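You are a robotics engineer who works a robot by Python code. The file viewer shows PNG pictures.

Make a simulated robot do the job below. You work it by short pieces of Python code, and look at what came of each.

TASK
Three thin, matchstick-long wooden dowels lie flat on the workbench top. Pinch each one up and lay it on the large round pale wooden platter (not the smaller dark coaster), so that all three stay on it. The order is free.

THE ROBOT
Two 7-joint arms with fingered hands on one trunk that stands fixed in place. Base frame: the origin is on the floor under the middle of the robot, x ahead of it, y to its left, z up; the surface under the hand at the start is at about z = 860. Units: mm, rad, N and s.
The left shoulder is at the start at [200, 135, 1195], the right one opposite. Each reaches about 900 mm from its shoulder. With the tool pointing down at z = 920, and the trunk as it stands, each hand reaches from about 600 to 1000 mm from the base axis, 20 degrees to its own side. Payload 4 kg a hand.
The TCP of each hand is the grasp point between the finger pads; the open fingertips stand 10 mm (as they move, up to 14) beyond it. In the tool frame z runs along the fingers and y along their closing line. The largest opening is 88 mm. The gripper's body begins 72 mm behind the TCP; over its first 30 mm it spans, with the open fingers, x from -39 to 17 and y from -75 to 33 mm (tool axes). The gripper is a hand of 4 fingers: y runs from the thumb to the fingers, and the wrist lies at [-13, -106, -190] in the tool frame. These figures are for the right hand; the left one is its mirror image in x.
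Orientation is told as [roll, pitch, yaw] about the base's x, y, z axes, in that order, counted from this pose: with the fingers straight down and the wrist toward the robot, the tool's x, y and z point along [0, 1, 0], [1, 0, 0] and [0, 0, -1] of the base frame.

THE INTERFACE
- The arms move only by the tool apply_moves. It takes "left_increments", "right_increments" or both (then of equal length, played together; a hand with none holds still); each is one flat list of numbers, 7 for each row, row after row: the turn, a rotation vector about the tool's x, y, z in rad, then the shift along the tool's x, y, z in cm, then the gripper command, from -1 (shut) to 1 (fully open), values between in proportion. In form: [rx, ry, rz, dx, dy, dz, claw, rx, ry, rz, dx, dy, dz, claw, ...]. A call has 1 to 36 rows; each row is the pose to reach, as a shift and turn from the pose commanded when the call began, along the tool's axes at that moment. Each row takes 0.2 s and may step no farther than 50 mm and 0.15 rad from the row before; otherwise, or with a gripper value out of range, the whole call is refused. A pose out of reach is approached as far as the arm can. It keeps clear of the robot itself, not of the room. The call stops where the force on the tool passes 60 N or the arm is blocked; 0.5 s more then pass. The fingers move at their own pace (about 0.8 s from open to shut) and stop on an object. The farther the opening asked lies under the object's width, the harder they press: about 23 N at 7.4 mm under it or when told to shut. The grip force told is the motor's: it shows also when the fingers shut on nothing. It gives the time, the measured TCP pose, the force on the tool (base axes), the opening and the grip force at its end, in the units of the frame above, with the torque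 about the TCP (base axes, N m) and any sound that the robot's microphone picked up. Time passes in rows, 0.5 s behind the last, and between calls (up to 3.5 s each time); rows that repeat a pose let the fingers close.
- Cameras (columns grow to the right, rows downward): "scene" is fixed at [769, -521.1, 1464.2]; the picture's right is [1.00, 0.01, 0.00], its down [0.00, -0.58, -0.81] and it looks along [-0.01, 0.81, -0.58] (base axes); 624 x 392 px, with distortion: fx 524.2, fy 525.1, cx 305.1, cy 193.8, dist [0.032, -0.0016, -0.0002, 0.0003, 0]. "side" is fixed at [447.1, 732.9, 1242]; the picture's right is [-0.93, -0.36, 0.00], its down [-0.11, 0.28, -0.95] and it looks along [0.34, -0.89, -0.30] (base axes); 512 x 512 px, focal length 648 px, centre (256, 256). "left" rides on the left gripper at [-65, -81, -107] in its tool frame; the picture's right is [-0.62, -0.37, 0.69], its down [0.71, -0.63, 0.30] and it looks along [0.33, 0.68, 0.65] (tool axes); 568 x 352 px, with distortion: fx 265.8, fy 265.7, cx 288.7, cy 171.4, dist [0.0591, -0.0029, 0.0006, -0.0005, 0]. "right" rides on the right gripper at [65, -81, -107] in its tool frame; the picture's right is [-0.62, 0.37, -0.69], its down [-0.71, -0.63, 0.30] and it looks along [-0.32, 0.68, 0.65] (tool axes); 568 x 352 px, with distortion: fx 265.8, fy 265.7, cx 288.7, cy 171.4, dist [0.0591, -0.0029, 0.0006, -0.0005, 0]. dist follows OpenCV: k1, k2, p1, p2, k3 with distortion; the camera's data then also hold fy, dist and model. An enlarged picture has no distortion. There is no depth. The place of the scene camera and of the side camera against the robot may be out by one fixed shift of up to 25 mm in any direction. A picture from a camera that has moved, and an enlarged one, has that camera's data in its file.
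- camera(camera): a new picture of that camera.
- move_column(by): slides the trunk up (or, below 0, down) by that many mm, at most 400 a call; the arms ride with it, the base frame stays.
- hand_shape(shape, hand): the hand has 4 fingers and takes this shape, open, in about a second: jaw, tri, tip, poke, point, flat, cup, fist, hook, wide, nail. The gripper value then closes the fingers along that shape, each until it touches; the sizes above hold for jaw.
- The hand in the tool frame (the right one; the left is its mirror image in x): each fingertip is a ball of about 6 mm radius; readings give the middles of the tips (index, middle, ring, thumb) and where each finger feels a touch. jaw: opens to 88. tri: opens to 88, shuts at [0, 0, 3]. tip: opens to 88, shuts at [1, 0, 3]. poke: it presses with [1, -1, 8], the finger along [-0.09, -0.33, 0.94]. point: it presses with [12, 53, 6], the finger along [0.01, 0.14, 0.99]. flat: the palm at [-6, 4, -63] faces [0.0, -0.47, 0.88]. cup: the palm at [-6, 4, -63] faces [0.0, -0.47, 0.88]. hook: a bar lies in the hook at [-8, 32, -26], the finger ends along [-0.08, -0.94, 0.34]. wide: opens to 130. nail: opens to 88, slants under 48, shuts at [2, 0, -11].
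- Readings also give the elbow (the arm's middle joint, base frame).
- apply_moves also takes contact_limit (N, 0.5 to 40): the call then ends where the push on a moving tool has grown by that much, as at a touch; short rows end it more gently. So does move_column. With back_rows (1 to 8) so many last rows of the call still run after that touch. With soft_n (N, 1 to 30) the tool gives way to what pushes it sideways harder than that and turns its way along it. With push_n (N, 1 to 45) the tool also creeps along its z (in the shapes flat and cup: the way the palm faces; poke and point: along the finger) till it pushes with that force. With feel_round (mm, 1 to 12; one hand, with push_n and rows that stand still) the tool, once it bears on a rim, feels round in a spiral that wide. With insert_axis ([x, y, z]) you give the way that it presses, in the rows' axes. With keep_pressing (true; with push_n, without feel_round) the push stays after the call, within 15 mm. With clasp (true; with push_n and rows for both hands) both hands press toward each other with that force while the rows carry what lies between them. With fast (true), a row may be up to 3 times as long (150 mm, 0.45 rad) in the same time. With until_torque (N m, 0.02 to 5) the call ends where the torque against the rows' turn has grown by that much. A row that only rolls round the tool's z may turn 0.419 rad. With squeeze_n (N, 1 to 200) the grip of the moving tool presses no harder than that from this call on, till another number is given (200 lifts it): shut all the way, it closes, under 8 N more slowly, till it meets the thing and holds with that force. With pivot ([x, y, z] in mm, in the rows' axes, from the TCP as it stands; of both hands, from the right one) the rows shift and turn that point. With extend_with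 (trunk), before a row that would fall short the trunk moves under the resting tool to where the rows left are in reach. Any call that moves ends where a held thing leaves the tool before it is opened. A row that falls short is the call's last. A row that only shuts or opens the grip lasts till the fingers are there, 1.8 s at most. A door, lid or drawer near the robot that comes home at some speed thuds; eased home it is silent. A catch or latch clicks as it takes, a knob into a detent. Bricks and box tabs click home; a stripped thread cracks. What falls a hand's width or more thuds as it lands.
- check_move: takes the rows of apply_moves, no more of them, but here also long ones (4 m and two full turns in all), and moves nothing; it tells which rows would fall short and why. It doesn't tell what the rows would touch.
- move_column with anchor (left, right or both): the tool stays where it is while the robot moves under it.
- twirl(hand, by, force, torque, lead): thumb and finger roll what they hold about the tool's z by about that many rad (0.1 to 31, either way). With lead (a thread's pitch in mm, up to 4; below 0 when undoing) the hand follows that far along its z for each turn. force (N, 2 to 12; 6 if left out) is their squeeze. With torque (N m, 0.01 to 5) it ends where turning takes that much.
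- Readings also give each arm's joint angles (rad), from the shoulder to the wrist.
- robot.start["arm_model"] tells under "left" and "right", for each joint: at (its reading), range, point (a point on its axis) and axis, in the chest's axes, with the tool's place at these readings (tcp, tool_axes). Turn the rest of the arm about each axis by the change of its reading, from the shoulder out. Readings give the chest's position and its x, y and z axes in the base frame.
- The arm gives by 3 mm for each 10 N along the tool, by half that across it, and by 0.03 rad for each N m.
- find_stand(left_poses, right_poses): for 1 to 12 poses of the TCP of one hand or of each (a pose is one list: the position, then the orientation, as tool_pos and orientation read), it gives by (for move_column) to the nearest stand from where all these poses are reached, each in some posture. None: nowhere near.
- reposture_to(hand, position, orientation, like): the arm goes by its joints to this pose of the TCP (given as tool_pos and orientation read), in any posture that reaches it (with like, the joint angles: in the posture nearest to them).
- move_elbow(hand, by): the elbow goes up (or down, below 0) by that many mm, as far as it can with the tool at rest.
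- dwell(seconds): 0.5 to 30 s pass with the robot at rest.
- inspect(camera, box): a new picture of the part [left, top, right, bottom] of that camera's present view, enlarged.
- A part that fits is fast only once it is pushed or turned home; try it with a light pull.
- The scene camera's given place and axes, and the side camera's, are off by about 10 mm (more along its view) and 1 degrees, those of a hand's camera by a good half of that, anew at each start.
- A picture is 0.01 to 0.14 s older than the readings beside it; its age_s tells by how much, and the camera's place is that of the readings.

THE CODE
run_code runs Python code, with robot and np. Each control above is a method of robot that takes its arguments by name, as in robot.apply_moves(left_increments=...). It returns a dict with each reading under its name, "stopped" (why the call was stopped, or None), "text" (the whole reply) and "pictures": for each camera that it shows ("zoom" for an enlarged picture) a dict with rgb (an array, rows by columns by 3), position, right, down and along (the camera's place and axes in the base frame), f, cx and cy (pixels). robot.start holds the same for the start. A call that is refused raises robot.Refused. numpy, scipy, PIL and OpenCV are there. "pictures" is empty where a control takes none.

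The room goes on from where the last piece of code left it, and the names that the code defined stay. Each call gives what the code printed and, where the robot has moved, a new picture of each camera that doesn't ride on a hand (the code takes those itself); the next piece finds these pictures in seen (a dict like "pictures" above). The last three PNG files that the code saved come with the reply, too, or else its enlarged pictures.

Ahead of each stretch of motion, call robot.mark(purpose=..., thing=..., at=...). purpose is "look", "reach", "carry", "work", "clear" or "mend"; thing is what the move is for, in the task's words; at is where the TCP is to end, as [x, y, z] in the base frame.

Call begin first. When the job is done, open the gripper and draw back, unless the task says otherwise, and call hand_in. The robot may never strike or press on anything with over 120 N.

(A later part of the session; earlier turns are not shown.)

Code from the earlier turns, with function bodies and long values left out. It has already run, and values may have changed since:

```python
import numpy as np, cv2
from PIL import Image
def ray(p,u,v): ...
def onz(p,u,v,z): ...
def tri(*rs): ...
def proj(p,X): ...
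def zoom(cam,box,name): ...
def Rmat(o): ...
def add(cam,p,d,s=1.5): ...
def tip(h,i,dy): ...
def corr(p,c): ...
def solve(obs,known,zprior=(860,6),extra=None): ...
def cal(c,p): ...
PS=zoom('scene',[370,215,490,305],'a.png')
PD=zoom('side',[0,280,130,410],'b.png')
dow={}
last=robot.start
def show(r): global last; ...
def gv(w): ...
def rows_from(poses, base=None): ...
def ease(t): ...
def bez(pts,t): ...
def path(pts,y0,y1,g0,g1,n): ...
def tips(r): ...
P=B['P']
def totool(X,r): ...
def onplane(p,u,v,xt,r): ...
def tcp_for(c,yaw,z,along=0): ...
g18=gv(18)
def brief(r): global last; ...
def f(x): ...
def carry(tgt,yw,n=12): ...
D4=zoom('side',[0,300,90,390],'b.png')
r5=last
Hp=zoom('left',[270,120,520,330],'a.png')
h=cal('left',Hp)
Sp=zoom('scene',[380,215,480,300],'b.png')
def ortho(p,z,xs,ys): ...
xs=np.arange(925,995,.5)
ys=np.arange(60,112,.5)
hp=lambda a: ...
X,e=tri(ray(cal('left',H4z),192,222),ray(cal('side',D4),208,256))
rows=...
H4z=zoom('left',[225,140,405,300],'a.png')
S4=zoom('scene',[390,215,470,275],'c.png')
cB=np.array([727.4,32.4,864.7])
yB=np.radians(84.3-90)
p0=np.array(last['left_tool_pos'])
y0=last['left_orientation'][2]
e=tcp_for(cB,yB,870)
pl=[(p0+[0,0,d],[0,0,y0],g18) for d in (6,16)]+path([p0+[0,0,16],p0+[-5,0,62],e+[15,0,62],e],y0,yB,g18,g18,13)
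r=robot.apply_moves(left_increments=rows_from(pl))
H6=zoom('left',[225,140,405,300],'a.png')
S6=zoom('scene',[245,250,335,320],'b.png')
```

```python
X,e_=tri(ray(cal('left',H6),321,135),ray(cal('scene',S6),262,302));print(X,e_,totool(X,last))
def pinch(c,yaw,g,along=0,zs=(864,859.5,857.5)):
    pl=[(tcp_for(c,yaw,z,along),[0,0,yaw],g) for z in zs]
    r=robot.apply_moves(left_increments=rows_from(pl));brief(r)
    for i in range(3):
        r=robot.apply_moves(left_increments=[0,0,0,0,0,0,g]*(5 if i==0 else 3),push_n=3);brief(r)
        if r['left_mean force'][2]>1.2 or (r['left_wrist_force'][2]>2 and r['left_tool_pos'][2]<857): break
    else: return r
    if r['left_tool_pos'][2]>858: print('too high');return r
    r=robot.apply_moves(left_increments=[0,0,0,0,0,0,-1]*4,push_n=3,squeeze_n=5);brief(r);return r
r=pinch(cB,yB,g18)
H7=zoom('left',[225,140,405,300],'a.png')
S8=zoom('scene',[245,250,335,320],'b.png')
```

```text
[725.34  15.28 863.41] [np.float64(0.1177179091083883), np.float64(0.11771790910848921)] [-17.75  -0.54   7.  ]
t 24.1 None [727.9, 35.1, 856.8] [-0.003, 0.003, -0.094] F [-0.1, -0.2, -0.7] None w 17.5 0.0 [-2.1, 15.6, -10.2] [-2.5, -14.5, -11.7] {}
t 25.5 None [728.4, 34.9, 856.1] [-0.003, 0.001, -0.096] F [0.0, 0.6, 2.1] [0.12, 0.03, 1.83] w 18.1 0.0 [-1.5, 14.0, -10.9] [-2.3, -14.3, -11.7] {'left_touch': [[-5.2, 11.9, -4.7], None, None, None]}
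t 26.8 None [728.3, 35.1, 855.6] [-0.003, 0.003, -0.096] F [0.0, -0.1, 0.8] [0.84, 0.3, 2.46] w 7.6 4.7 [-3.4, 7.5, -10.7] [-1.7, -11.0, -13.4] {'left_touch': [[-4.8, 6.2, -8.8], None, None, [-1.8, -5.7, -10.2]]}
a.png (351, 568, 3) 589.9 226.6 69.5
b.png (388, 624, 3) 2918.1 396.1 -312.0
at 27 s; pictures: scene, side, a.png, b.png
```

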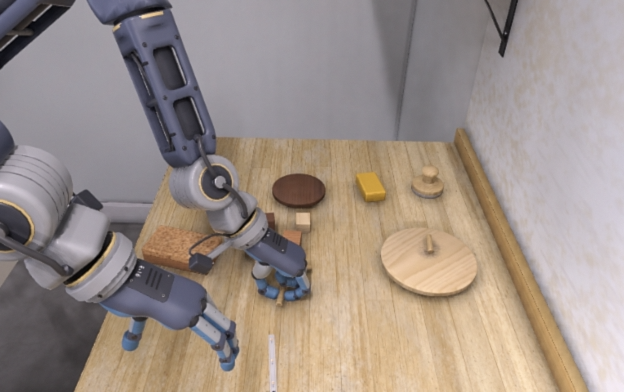

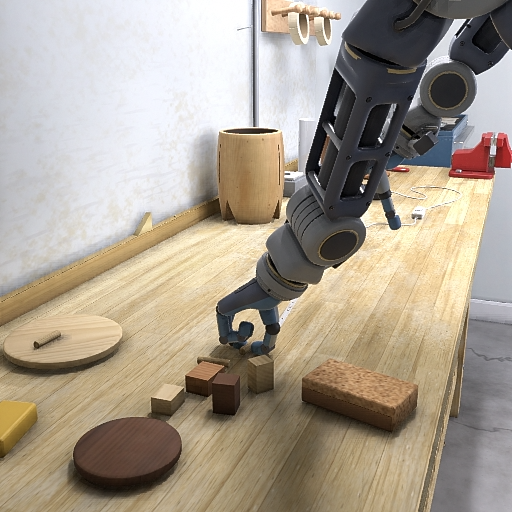

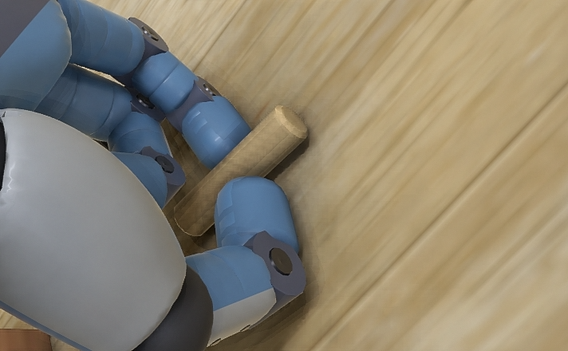

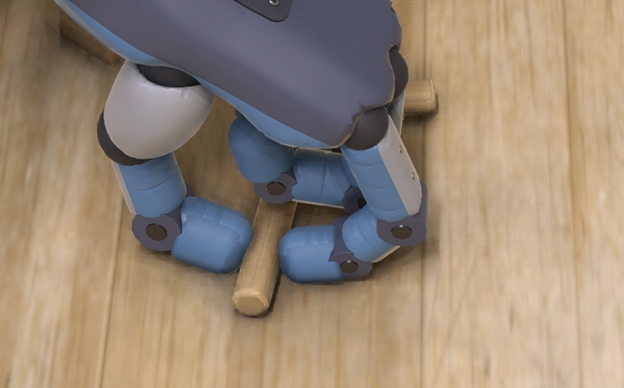

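```python
robot.mark(purpose='carry',thing='second dowel to the platter',at=[960.,85.,872.])
pl=carry([960,85],0,13)
print(robot.check_move(left_increments=rows_from(pl))['text'][:200])
r=robot.apply_moves(left_increments=rows_from(pl),squeeze_n=5);brief(r);print(r['left_joint angles'],r['chest position'])
def setdown():
    p0=np.array(last['left_tool_pos']);yw=last['left_orientation'][2]
    pl=[(np.array([p0[0],p0[1],z]),[0,0,yw],-1) for z in (875.5,873.5,872,871,870,869,868)]
    r=robot.apply_moves(left_increments=rows_from(pl),contact_limit=2,squeeze_n=5);brief(r);return r
if r['stopped'] is None and r['left_gripper_width']>3.5: r=setdown()
H8=zoom('left',[225,140,405,300],'a.png')
D8=zoom('side',[10,290,110,390],'b.png')
S8=zoom('scene',[380,215,480,300],'c.png')
```

```text
every row is in reach
left fingertips at the last pose, as now bent (base frame): [[968.0, 81.0, 890.0], [956.0, 91.0, 923.0], [953.0, 105.0, 929.0], [949.0, 82.0, 892.0]]
t 30.5 None [959.3, 83.7, 879.5] [0.004, -0.006, -0.004] F [-0.8, 0.7, 0.3] None w 6.0 5.3 [-2.8, 7.0, -10.2] [-2.1, -10.6, -11.6] {'left_touch': [[-3.2, 2.6, -10.8], None, None, [-2.3, -6.1, -11.0]]}
[0.166, 1.272, 0.623, 0.829, -0.995, 0.588, 0.545] [202.3, -0.3, 1083.2]
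t 32.2 stopped in row 6 (left hand): the force on the tool changed by as much as was asked; the commanded pose now lies on the row's line, as far along as the tool got [959.0, 83.2, 871.3] [-0.007, 0.005, -0.007] F [-0.4, -0.1, 0.3] None w 6.1 4.8 [-2.8, 7.0, -10.2] [-2.1, -10.6, -11.6] {'left_touch': [[-3.2, 3.6, -11.2], None, None, [-1.5, -6.0, -11.1]]}
a.png (351, 568, 3) 589.9 226.6 69.5
b.png (512, 512, 3) 3319.7 1259.5 -174.1
c.png (388, 624, 3) 2402.8 -258.6 -96.6
at 32 s; pictures: scene, side, a.png, b.png, c.png
```

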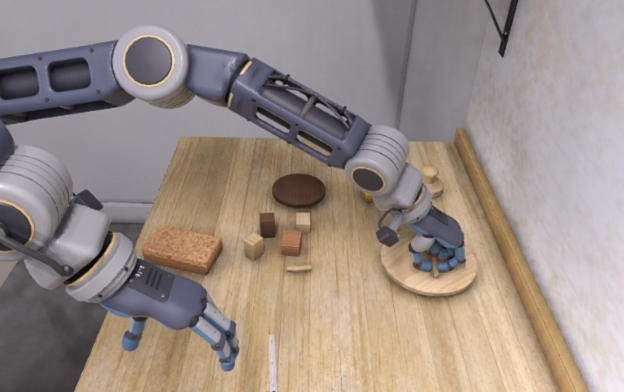

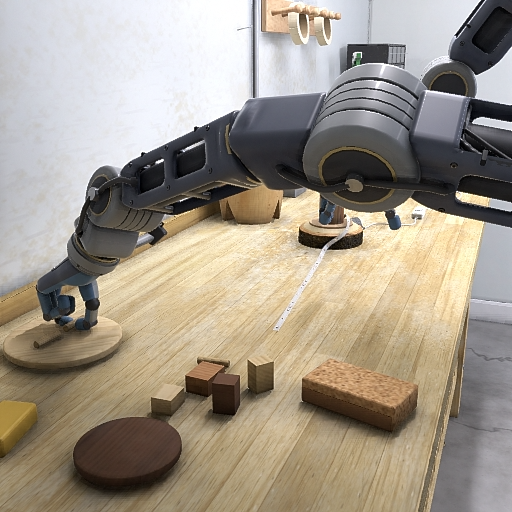

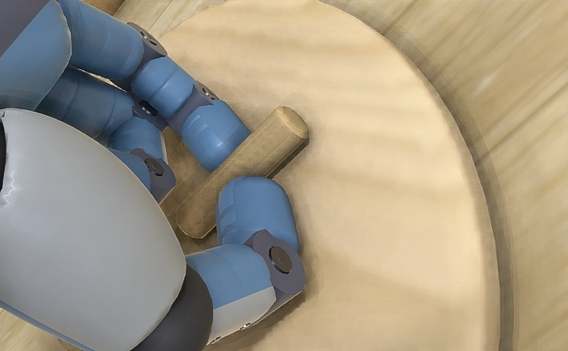

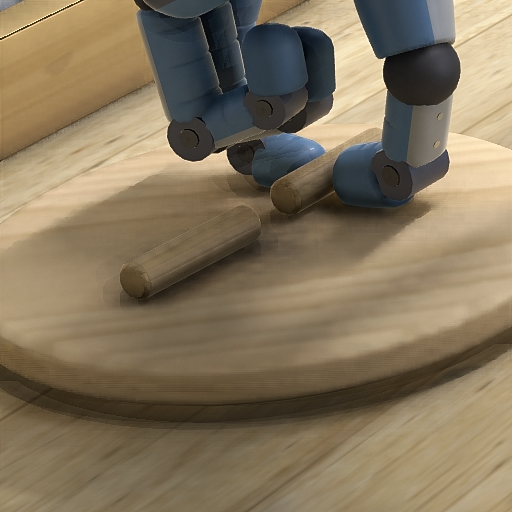

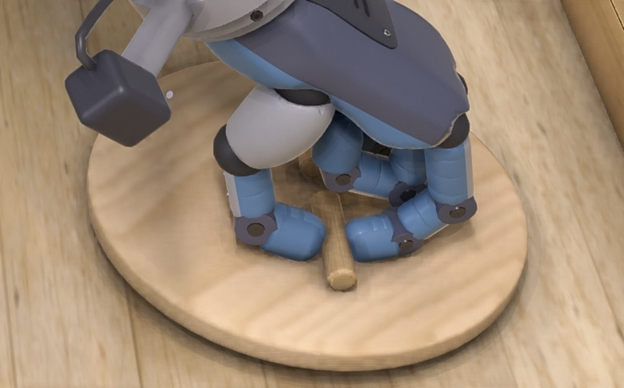

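```python
robot.mark(purpose='clear',thing='second dowel',at=[959.,83.,888.])
def release(ws=(6,10,14,18,18)):
    rows=[]
    for w in ws: rows+=[0,0,0,0,0,0,gv(w)]
    r=robot.apply_moves(left_increments=rows);brief(r);return r
r=release()
S8=zoom('scene',[380,215,480,300],'c.png')
SA=zoom('scene',[260,220,340,290],'b.png')
s_=cal('scene',SA)
print({k:proj(s_,P[k]) for k in ('d_A-','d_A+','RBnr','g_RBnr')})
cA0,aA=dow['A'];cA=cA0+10*np.array([np.cos(aA),np.sin(aA),0]);yA=np.radians(-94)
p0=np.array(last['left_tool_pos']);y0=last['left_orientation'][2]
eA=tcp_for(cA,yA,885);print(eA)
plA=[(p0+[0,0,d],[0,0,y0],g18) for d in (6,16)]+path([p0+[0,0,16],p0+[-5,0,60],eA+[20,0,55],eA],y0,yA,g18,g18,17)
print(robot.check_move(left_increments=rows_from(plA+[(eA-[0,0,31],[0,0,yA],g18)]))['text'])
```

```text
t 33.5 None [959.0, 83.2, 871.0] [-0.007, 0.005, -0.007] F [0.8, 0.7, -0.1] [0.14, 0.08, 0.75] w 18.1 0.1 [-2.4, 13.1, -10.7] [-1.9, -16.3, -13.0] {}
c.png (388, 624, 3) 2402.8 -258.6 -96.6
b.png (388, 624, 3) 2918.1 340.2 -145.8
{'d_A-': array([238.49, 271.21]), 'd_A+': array([382.6 , 262.04]), 'RBnr': array([308.4 , 150.41]), 'g_RBnr': array([307.22, 200.76])}
[762.87  90.38 885.  ]
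every row is in reach
left fingertips at the last pose, as now bent (base frame): [[761.0, 77.0, 864.0], [770.0, 91.0, 901.0], [784.0, 92.0, 907.0], [762.0, 106.0, 865.0]]
at 34 s; pictures: scene, side, c.png, b.png
```

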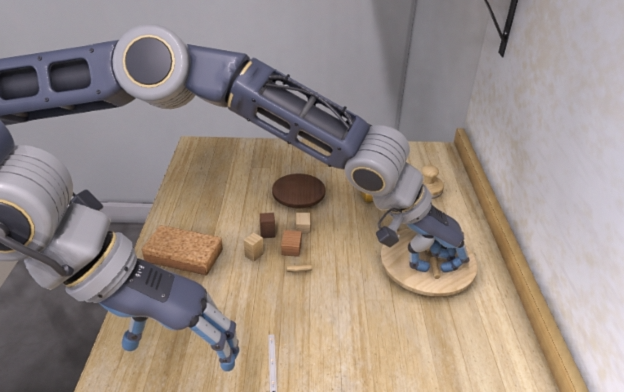

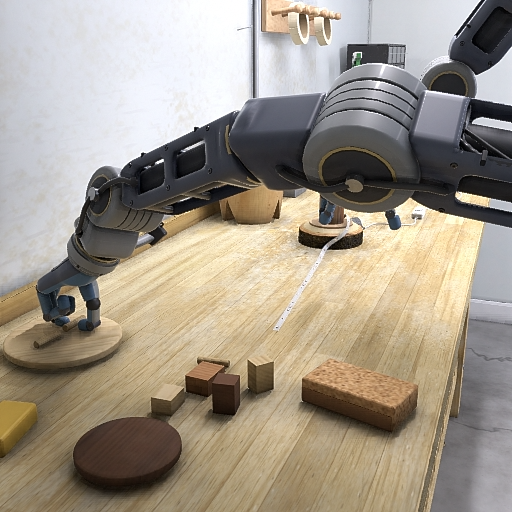

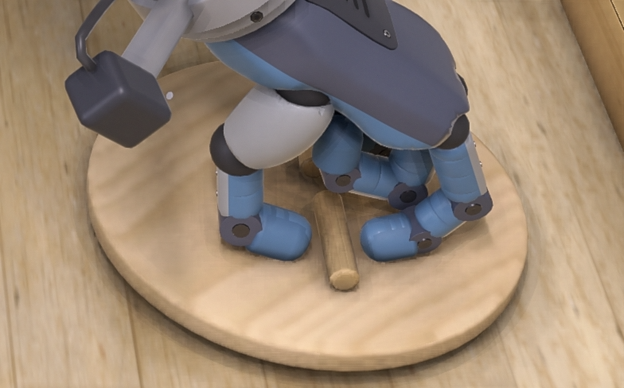

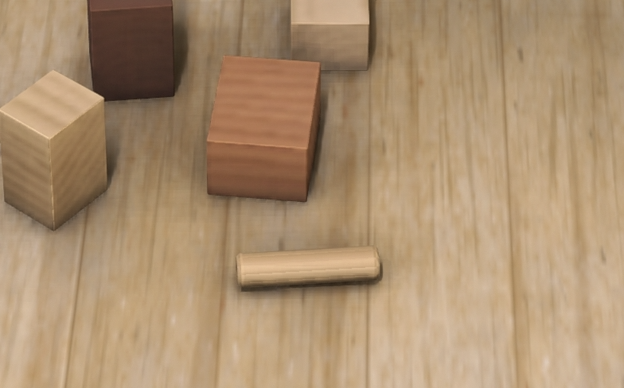

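```python
eA=tcp_for(cA,yA,880)
robot.mark(purpose='reach',thing='third dowel',at=[float(eA[0]),float(eA[1]),855.])
plA=[(p0+[0,0,d],[0,0,y0],g18) for d in (6,16)]+path([p0+[0,0,16],p0+[-5,0,60],eA+[20,0,58],eA],y0,yA,g18,g18,17)
r=robot.apply_moves(left_increments=rows_from(plA));brief(r);print(eA,r['left_joint angles'],r['chest position'])
H9=zoom('left',[225,140,445,340],'a.png')
D9=zoom('side',[160,310,260,410],'b.png')
S9=zoom('scene',[260,220,350,295],'c.png')
```

```text
t 37.7 None [763.5, 90.7, 879.5] [0.002, 0.002, -1.635] F [0.2, -0.1, 0.0] None w 19.2 0.1 [-1.8, 14.9, -10.5] [-1.9, -16.3, -13.0] {}
[762.87  90.38 880.  ] [0.703, 1.452, 1.368, 1.316, -0.792, 1.129, -1.241] [200.9, 0.9, 1081.5]
a.png (351, 568, 3) 476.2 203.3 56.0
b.png (512, 512, 3) 3319.7 491.5 -276.5
c.png (388, 624, 3) 2724.3 312.3 -136.2
at 38 s; pictures: scene, side, a.png, b.png, c.png
```

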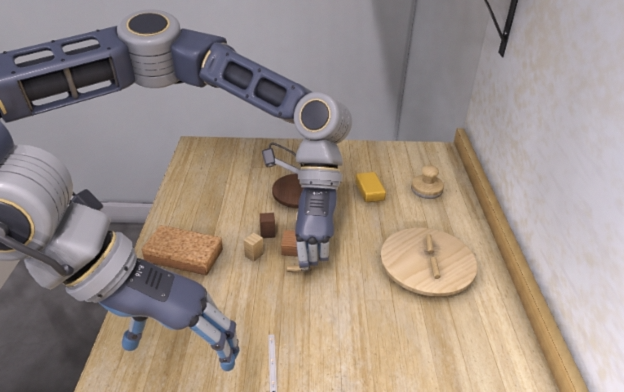

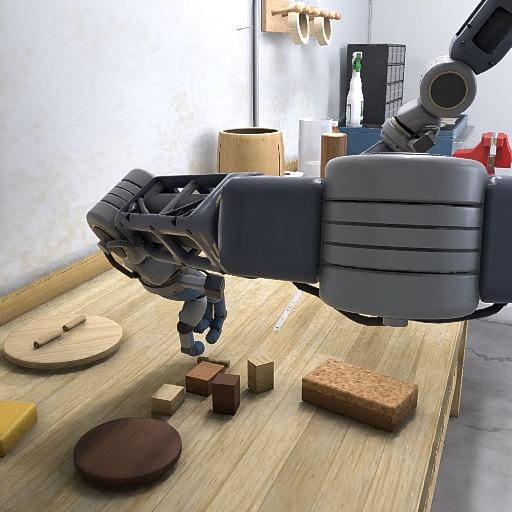

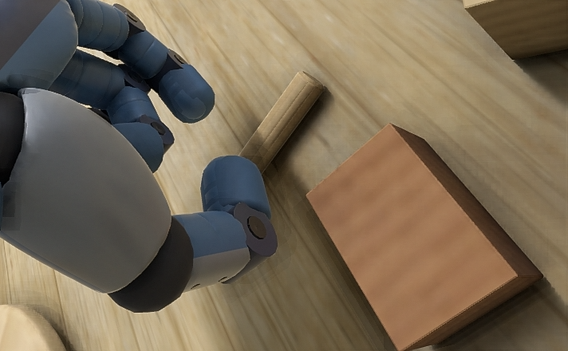

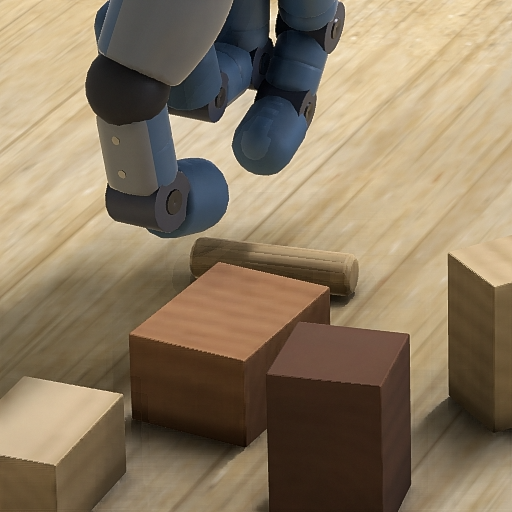

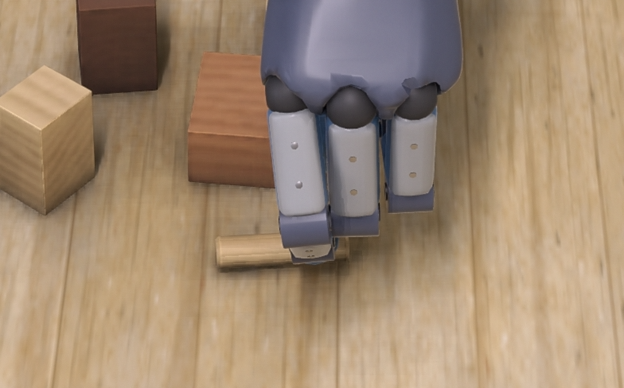

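```python
h=cal('left',H9);d_=cal('side',D9);s_=cal('scene',S9)
for n,rs in {'RBnr':[ray(h,306,194),ray(d_,218,263)],'RBfr':[ray(h,399,351),ray(d_,129,333)],'RBnl':[ray(h,392,124),ray(d_,329,287),ray(s_,188,132)],'A-':[ray(h,313,81),ray(d_,352,275),ray(s_,217,253)],'thumbIP':[ray(h,258,227),ray(d_,174,202)]}.items():
    X,e=tri(*rs);print(n,X,totool(X,last),np.array(e))
print(totool(onz(s_,348,246,864.7),last),totool(onz(d_,194,258,864.7),last))
```

```text
RBnr [750.72 119.19 879.14] [-14.58 -27.62   0.39] [0.1 0.1]
RBfr [753.39 158.38 879.94] [-14.44 -66.89  -0.33] [0.25 0.25]
RBnl [720.71 123.3  880.68] [-44.79 -29.79  -1.21] [0.56 0.16 0.53]
A- [731.37  87.09 864.86] [-31.87   5.69  14.56] [0.83 0.25 0.73]
thumbIP [758.8  124.67 895.61] [ -6.84 -33.63 -16.06] [0.19 0.19]
[ 6.41 -1.19 14.82] [ 6.59 -2.67 14.82]
at 38 s; pictures: none, as the robot has not moved
```

```python
r=pinch(cA,yA,g18,along=-1,zs=(873,865,860,857.5))
H10=zoom('left',[225,110,445,310],'a.png')
D10=zoom('side',[160,310,260,410],'b.png')
S10=zoom('scene',[260,220,350,295],'c.png')
```

```text
t 38.8 None [761.2, 90.1, 858.3] [0.004, 0.001, -1.643] F [-1.3, 1.1, -0.9] None w 19.2 0.1 [-1.8, 14.9, -10.5] [-1.9, -16.3, -13.0] {}
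t 40.0 None [760.8, 89.4, 854.5] [0.002, 0.0, -1.643] F [-0.7, -0.4, 4.1] [-0.58, -0.61, 1.68] w 19.2 0.0 [-2.5, 15.2, -10.2] [-1.9, -16.3, -13.0] {'left_touch': [[-5.0, 10.9, -5.4], None, None, None]}
t 41.5 None [761.0, 89.3, 854.5] [0.002, 0.001, -1.643] F [0.4, 0.4, 1.9] [0.09, -0.42, 2.38] w 6.6 4.9 [-3.3, 7.7, -11.2] [-2.3, -10.9, -11.9] {'left_touch': [[-3.6, 5.7, -8.9], None, None, [-2.3, -5.9, -10.8]]}
a.png (351, 568, 3) 472.7 204.0 108.7
b.png (512, 512, 3) 3319.7 491.5 -276.5
c.png (388, 624, 3) 2724.3 312.3 -136.2
at 42 s; pictures: scene, side, a.png, b.png, c.png
```

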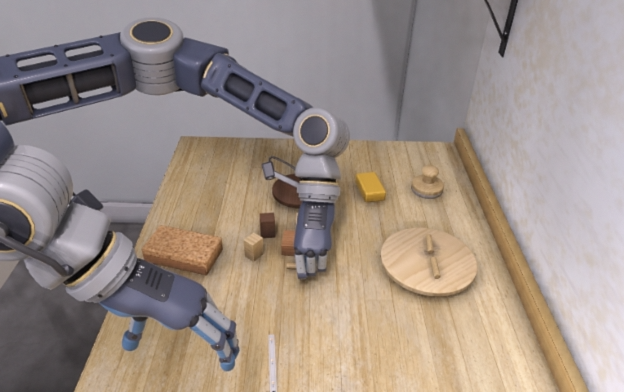

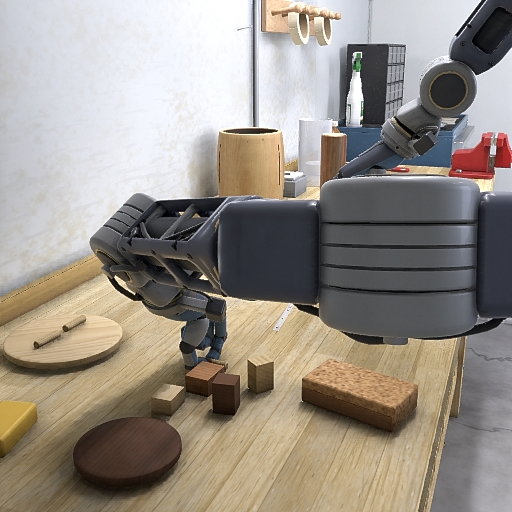

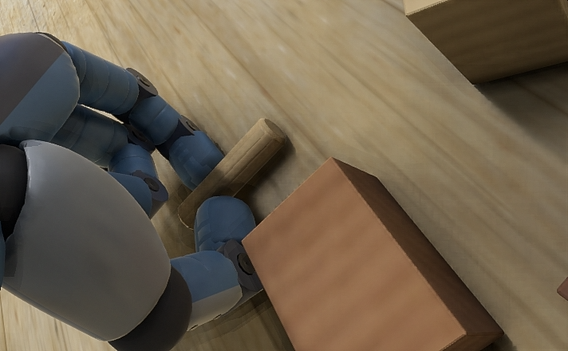

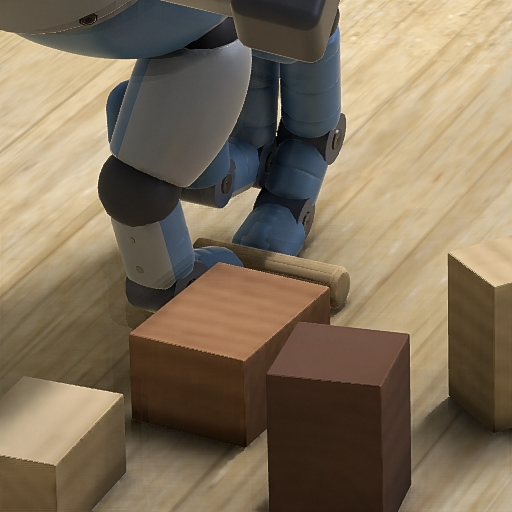

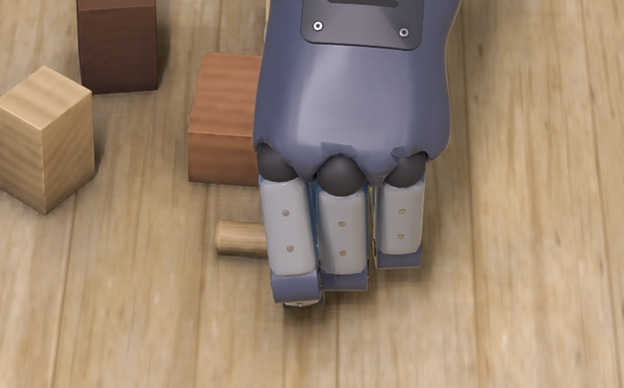

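```python
SP=zoom('scene',[380,215,480,300],'c.png');s_=cal('scene',SP)
print([onz(s_,u,v,880.3) for u,v in ((305,95),(315,167),(327,200),(344,280))])
p0=np.array(last['left_tool_pos']);y0=last['left_orientation'][2]
e=np.array([919.,112.,880.])
pl=[(p0+[0.7*i,0,8*i],[0,0,y0],-1) for i in (1,2,3,4)]+path([p0+[2.8,0,32],p0+[12,0,64],e+[-15,0,42],e],y0,0,-1,-1,17)
c=robot.check_move(left_increments=rows_from(pl))['text'];print(c)
if c.startswith('every row'):
    robot.mark(purpose='carry',thing='third dowel to the platter',at=[919.,112.,872.])
    r=robot.apply_moves(left_increments=rows_from(pl),squeeze_n=5);brief(r);print(r['left_joint angles'],r['chest position'])
H11=zoom('left',[225,110,445,310],'a.png')
D11=zoom('side',[20,280,120,380],'b.png')
S11=zoom('scene',[370,215,470,300],'c.png')
```

```text
c.png (388, 624, 3) 2402.8 -258.6 -96.6
[array([960.92, 156.19, 880.3 ]), array([957.73, 117.89, 880.3 ]), array([958.9 , 101.33, 880.3 ]), array([957.56,  63.16, 880.3 ])]
every row is in reach
left fingertips at the last pose, as now bent (base frame): [[927.0, 110.0, 890.0], [917.0, 119.0, 924.0], [914.0, 133.0, 930.0], [909.0, 110.0, 891.0]]
t 46.2 None [920.2, 112.9, 878.9] [0.006, -0.004, -0.002] F [-0.3, 0.4, -0.2] None w 4.9 4.9 [-3.8, 7.1, -10.2] [-4.0, -11.0, -10.6] {'left_touch': [[-3.1, 3.4, -10.6], None, None, [-3.2, -6.0, -10.0]]}
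[0.199, 1.101, 0.433, 1.147, -0.927, 0.393, 0.649] [202.4, -0.6, 1085.4]
a.png (351, 568, 3) 472.7 204.0 108.7
b.png (512, 512, 3) 3319.7 1208.3 -122.9
c.png (388, 624, 3) 2405.1 -213.8 -97.1
at 46 s; pictures: scene, side, a.png, b.png, c.png
```

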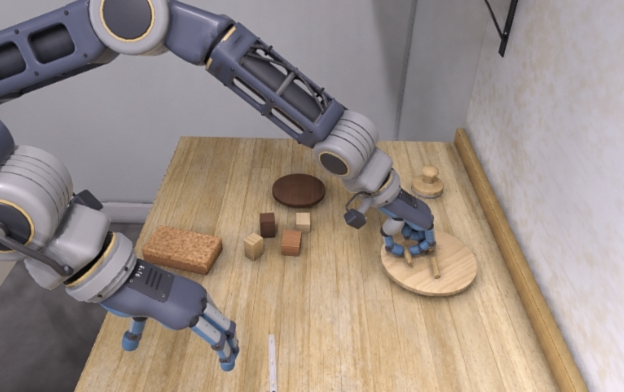

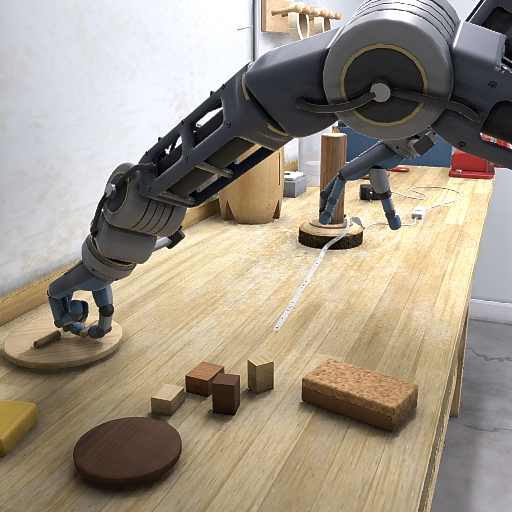

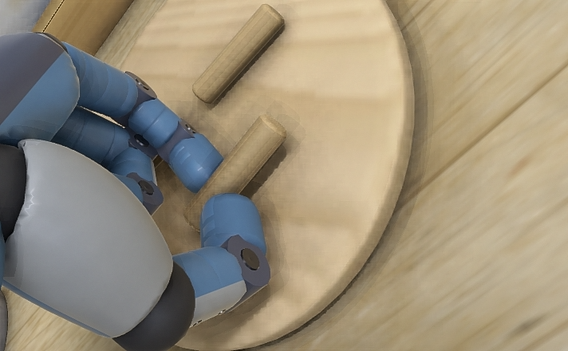

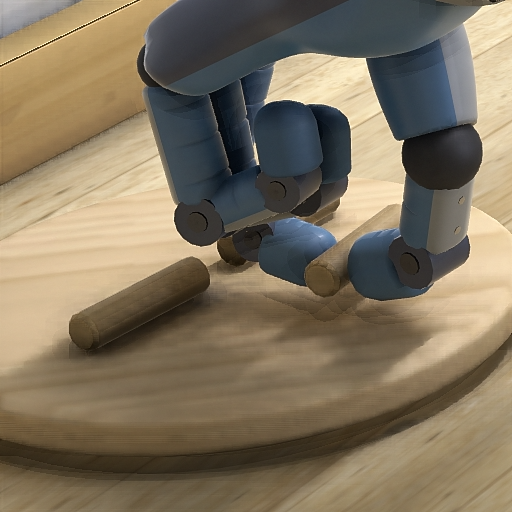

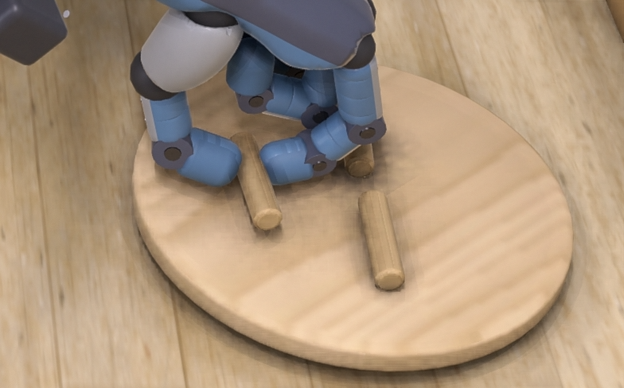

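```python
r=setdown()
if r['left_tool_pos'][2]<873.2:
    robot.mark(purpose='clear',thing='third dowel',at=[920.,112.,890.])
    r=release((6,10,13,17,17))
H12=zoom('left',[225,110,445,310],'a.png')
D12=zoom('side',[20,280,120,380],'b.png')
S12=zoom('scene',[370,215,470,300],'c.png')
```

```text
t 48.0 stopped in row 7 (left hand): the force on the tool changed by as much as was asked; the commanded pose now lies on the row's line, as far along as the tool got [919.9, 111.5, 871.3] [-0.001, 0.007, 0.001] F [-0.3, 0.0, 1.2] None w 4.9 4.8 [-3.8, 7.1, -10.2] [-3.2, -10.5, -12.8] {'left_touch': [[-3.2, 2.5, -10.2], None, None, [-3.1, -6.5, -10.8]]}
t 49.8 None [920.1, 111.6, 871.6] [-0.003, 0.007, 0.001] F [0.4, -0.1, 1.4] [-0.27, 0.02, 0.77] w 15.2 0.1 [-1.7, 12.4, -10.0] [-3.1, -14.8, -12.5] {'left_touch': [[-5.4, 9.8, -3.9], None, None, None]}
a.png (351, 568, 3) 472.7 204.0 108.7
b.png (512, 512, 3) 3319.7 1208.3 -122.9
c.png (388, 624, 3) 2405.1 -213.8 -97.1
at 50 s; pictures: scene, side, a.png, b.png, c.png
```

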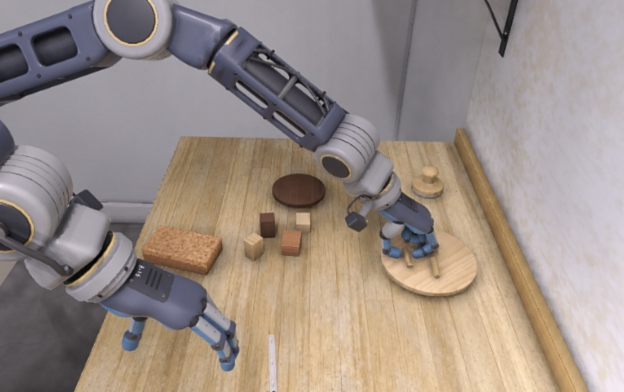

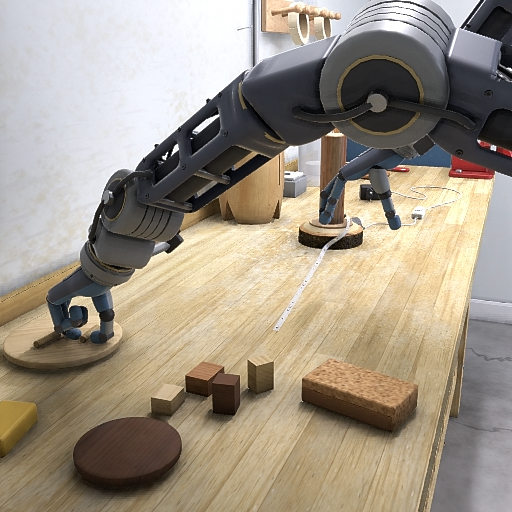

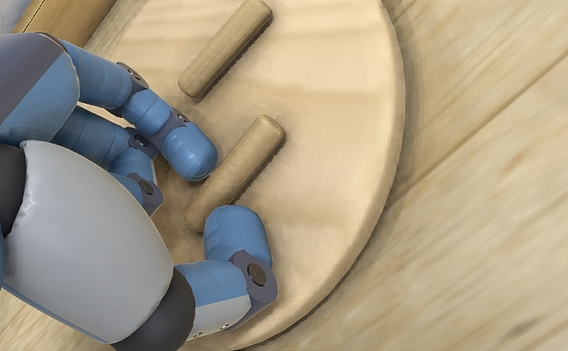

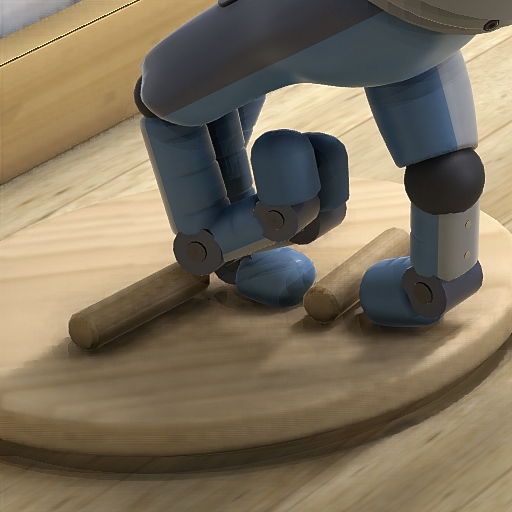

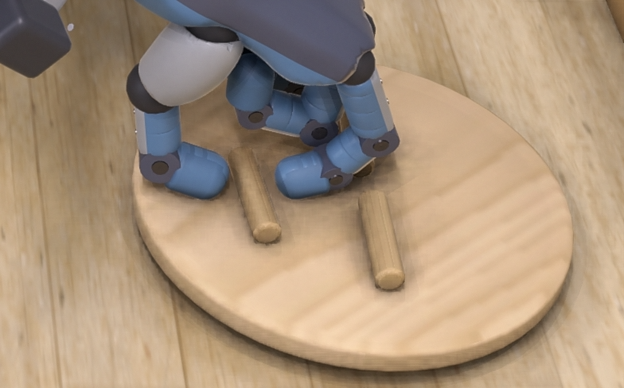

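```python
p0=np.array(last['left_tool_pos']);g17=gv(17)
e=np.array([790.,190.,1000.])
robot.mark(purpose='clear',thing='platter with the three dowels',at=[790.,190.,1000.])
pl=[(p0+[0,0,d],[0,0,0],g17) for d in (5,13,25)]+path([p0+[0,0,25],p0+[-5,3,95],e],0,0,g17,1,9)
print(robot.check_move(left_increments=rows_from(pl))['text'][:100])
r=robot.apply_moves(left_increments=rows_from(pl));brief(r)
F1=zoom('scene',[370,215,490,305],'a.png')
r=robot.dwell(seconds=2);print([k for k in r if 'sound' in k])
F2=zoom('scene',[370,215,490,305],'a.png');F3=zoom('side',[0,280,130,410],'b.png')
F4=robot.camera(camera='scene')['pictures']['scene']
d=np.abs(cv2.GaussianBlur(F4['rgb'].astype(np.float32),(0,0),1)-cv2.GaussianBlur(robot.start['pictures']['scene']['rgb'].astype(np.float32),(0,0),1)).max(-1)
Image.fromarray(np.clip(d*5,0,255).astype(np.uint8)).save('c.png')
print(np.abs(cv2.GaussianBlur(F1['rgb'].astype(np.float32),(0,0),2)-cv2.GaussianBlur(F2['rgb'].astype(np.float32),(0,0),2)).max())
```

```text
every row is in reach
left fingertips at the last pose, as now bent (base frame): [[802.0, 189.0, 10
t 52.6 None [788.8, 191.4, 999.9] [-0.001, -0.004, 0.0] F [-0.2, 0.3, -0.7] None w 88.1 0.1 [-0.1, 50.2, 1.7] [-0.1, -49.8, 0.8] {}
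a.png (388, 624, 3) 2267.8 -226.4 -91.2
[]
a.png (388, 624, 3) 2267.8 -226.4 -91.2
b.png (512, 512, 3) 2553.6 1008.2 -94.5
1.2307434
at 55 s; pictures: scene, side, a.png, b.png, c.png
```

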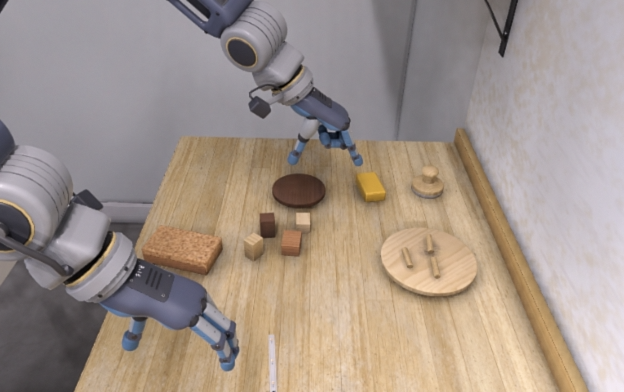

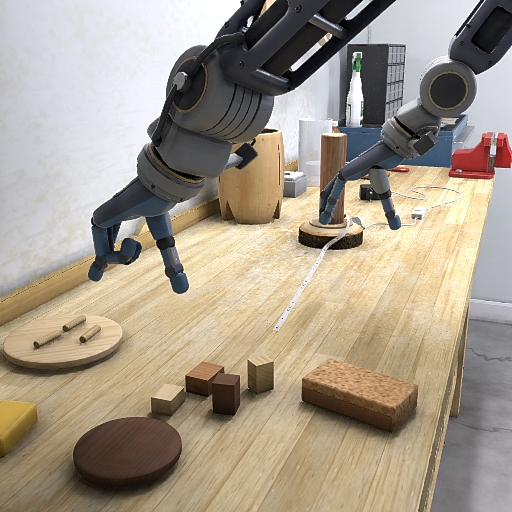

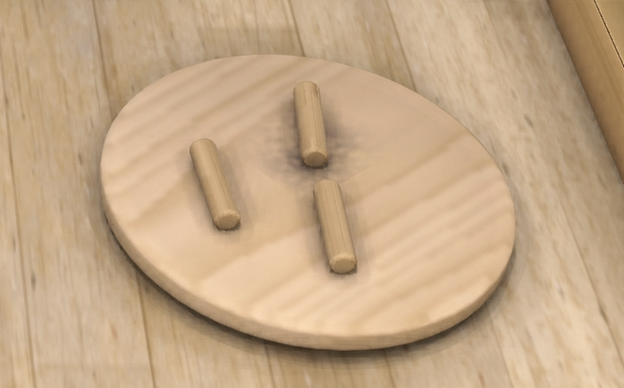

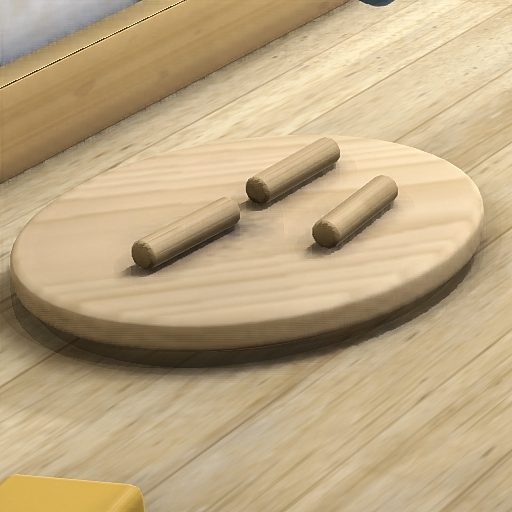

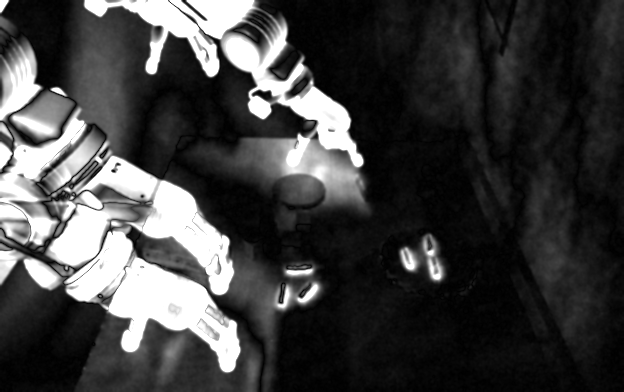

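Request:
hand_in()

```text
Handed in.
```

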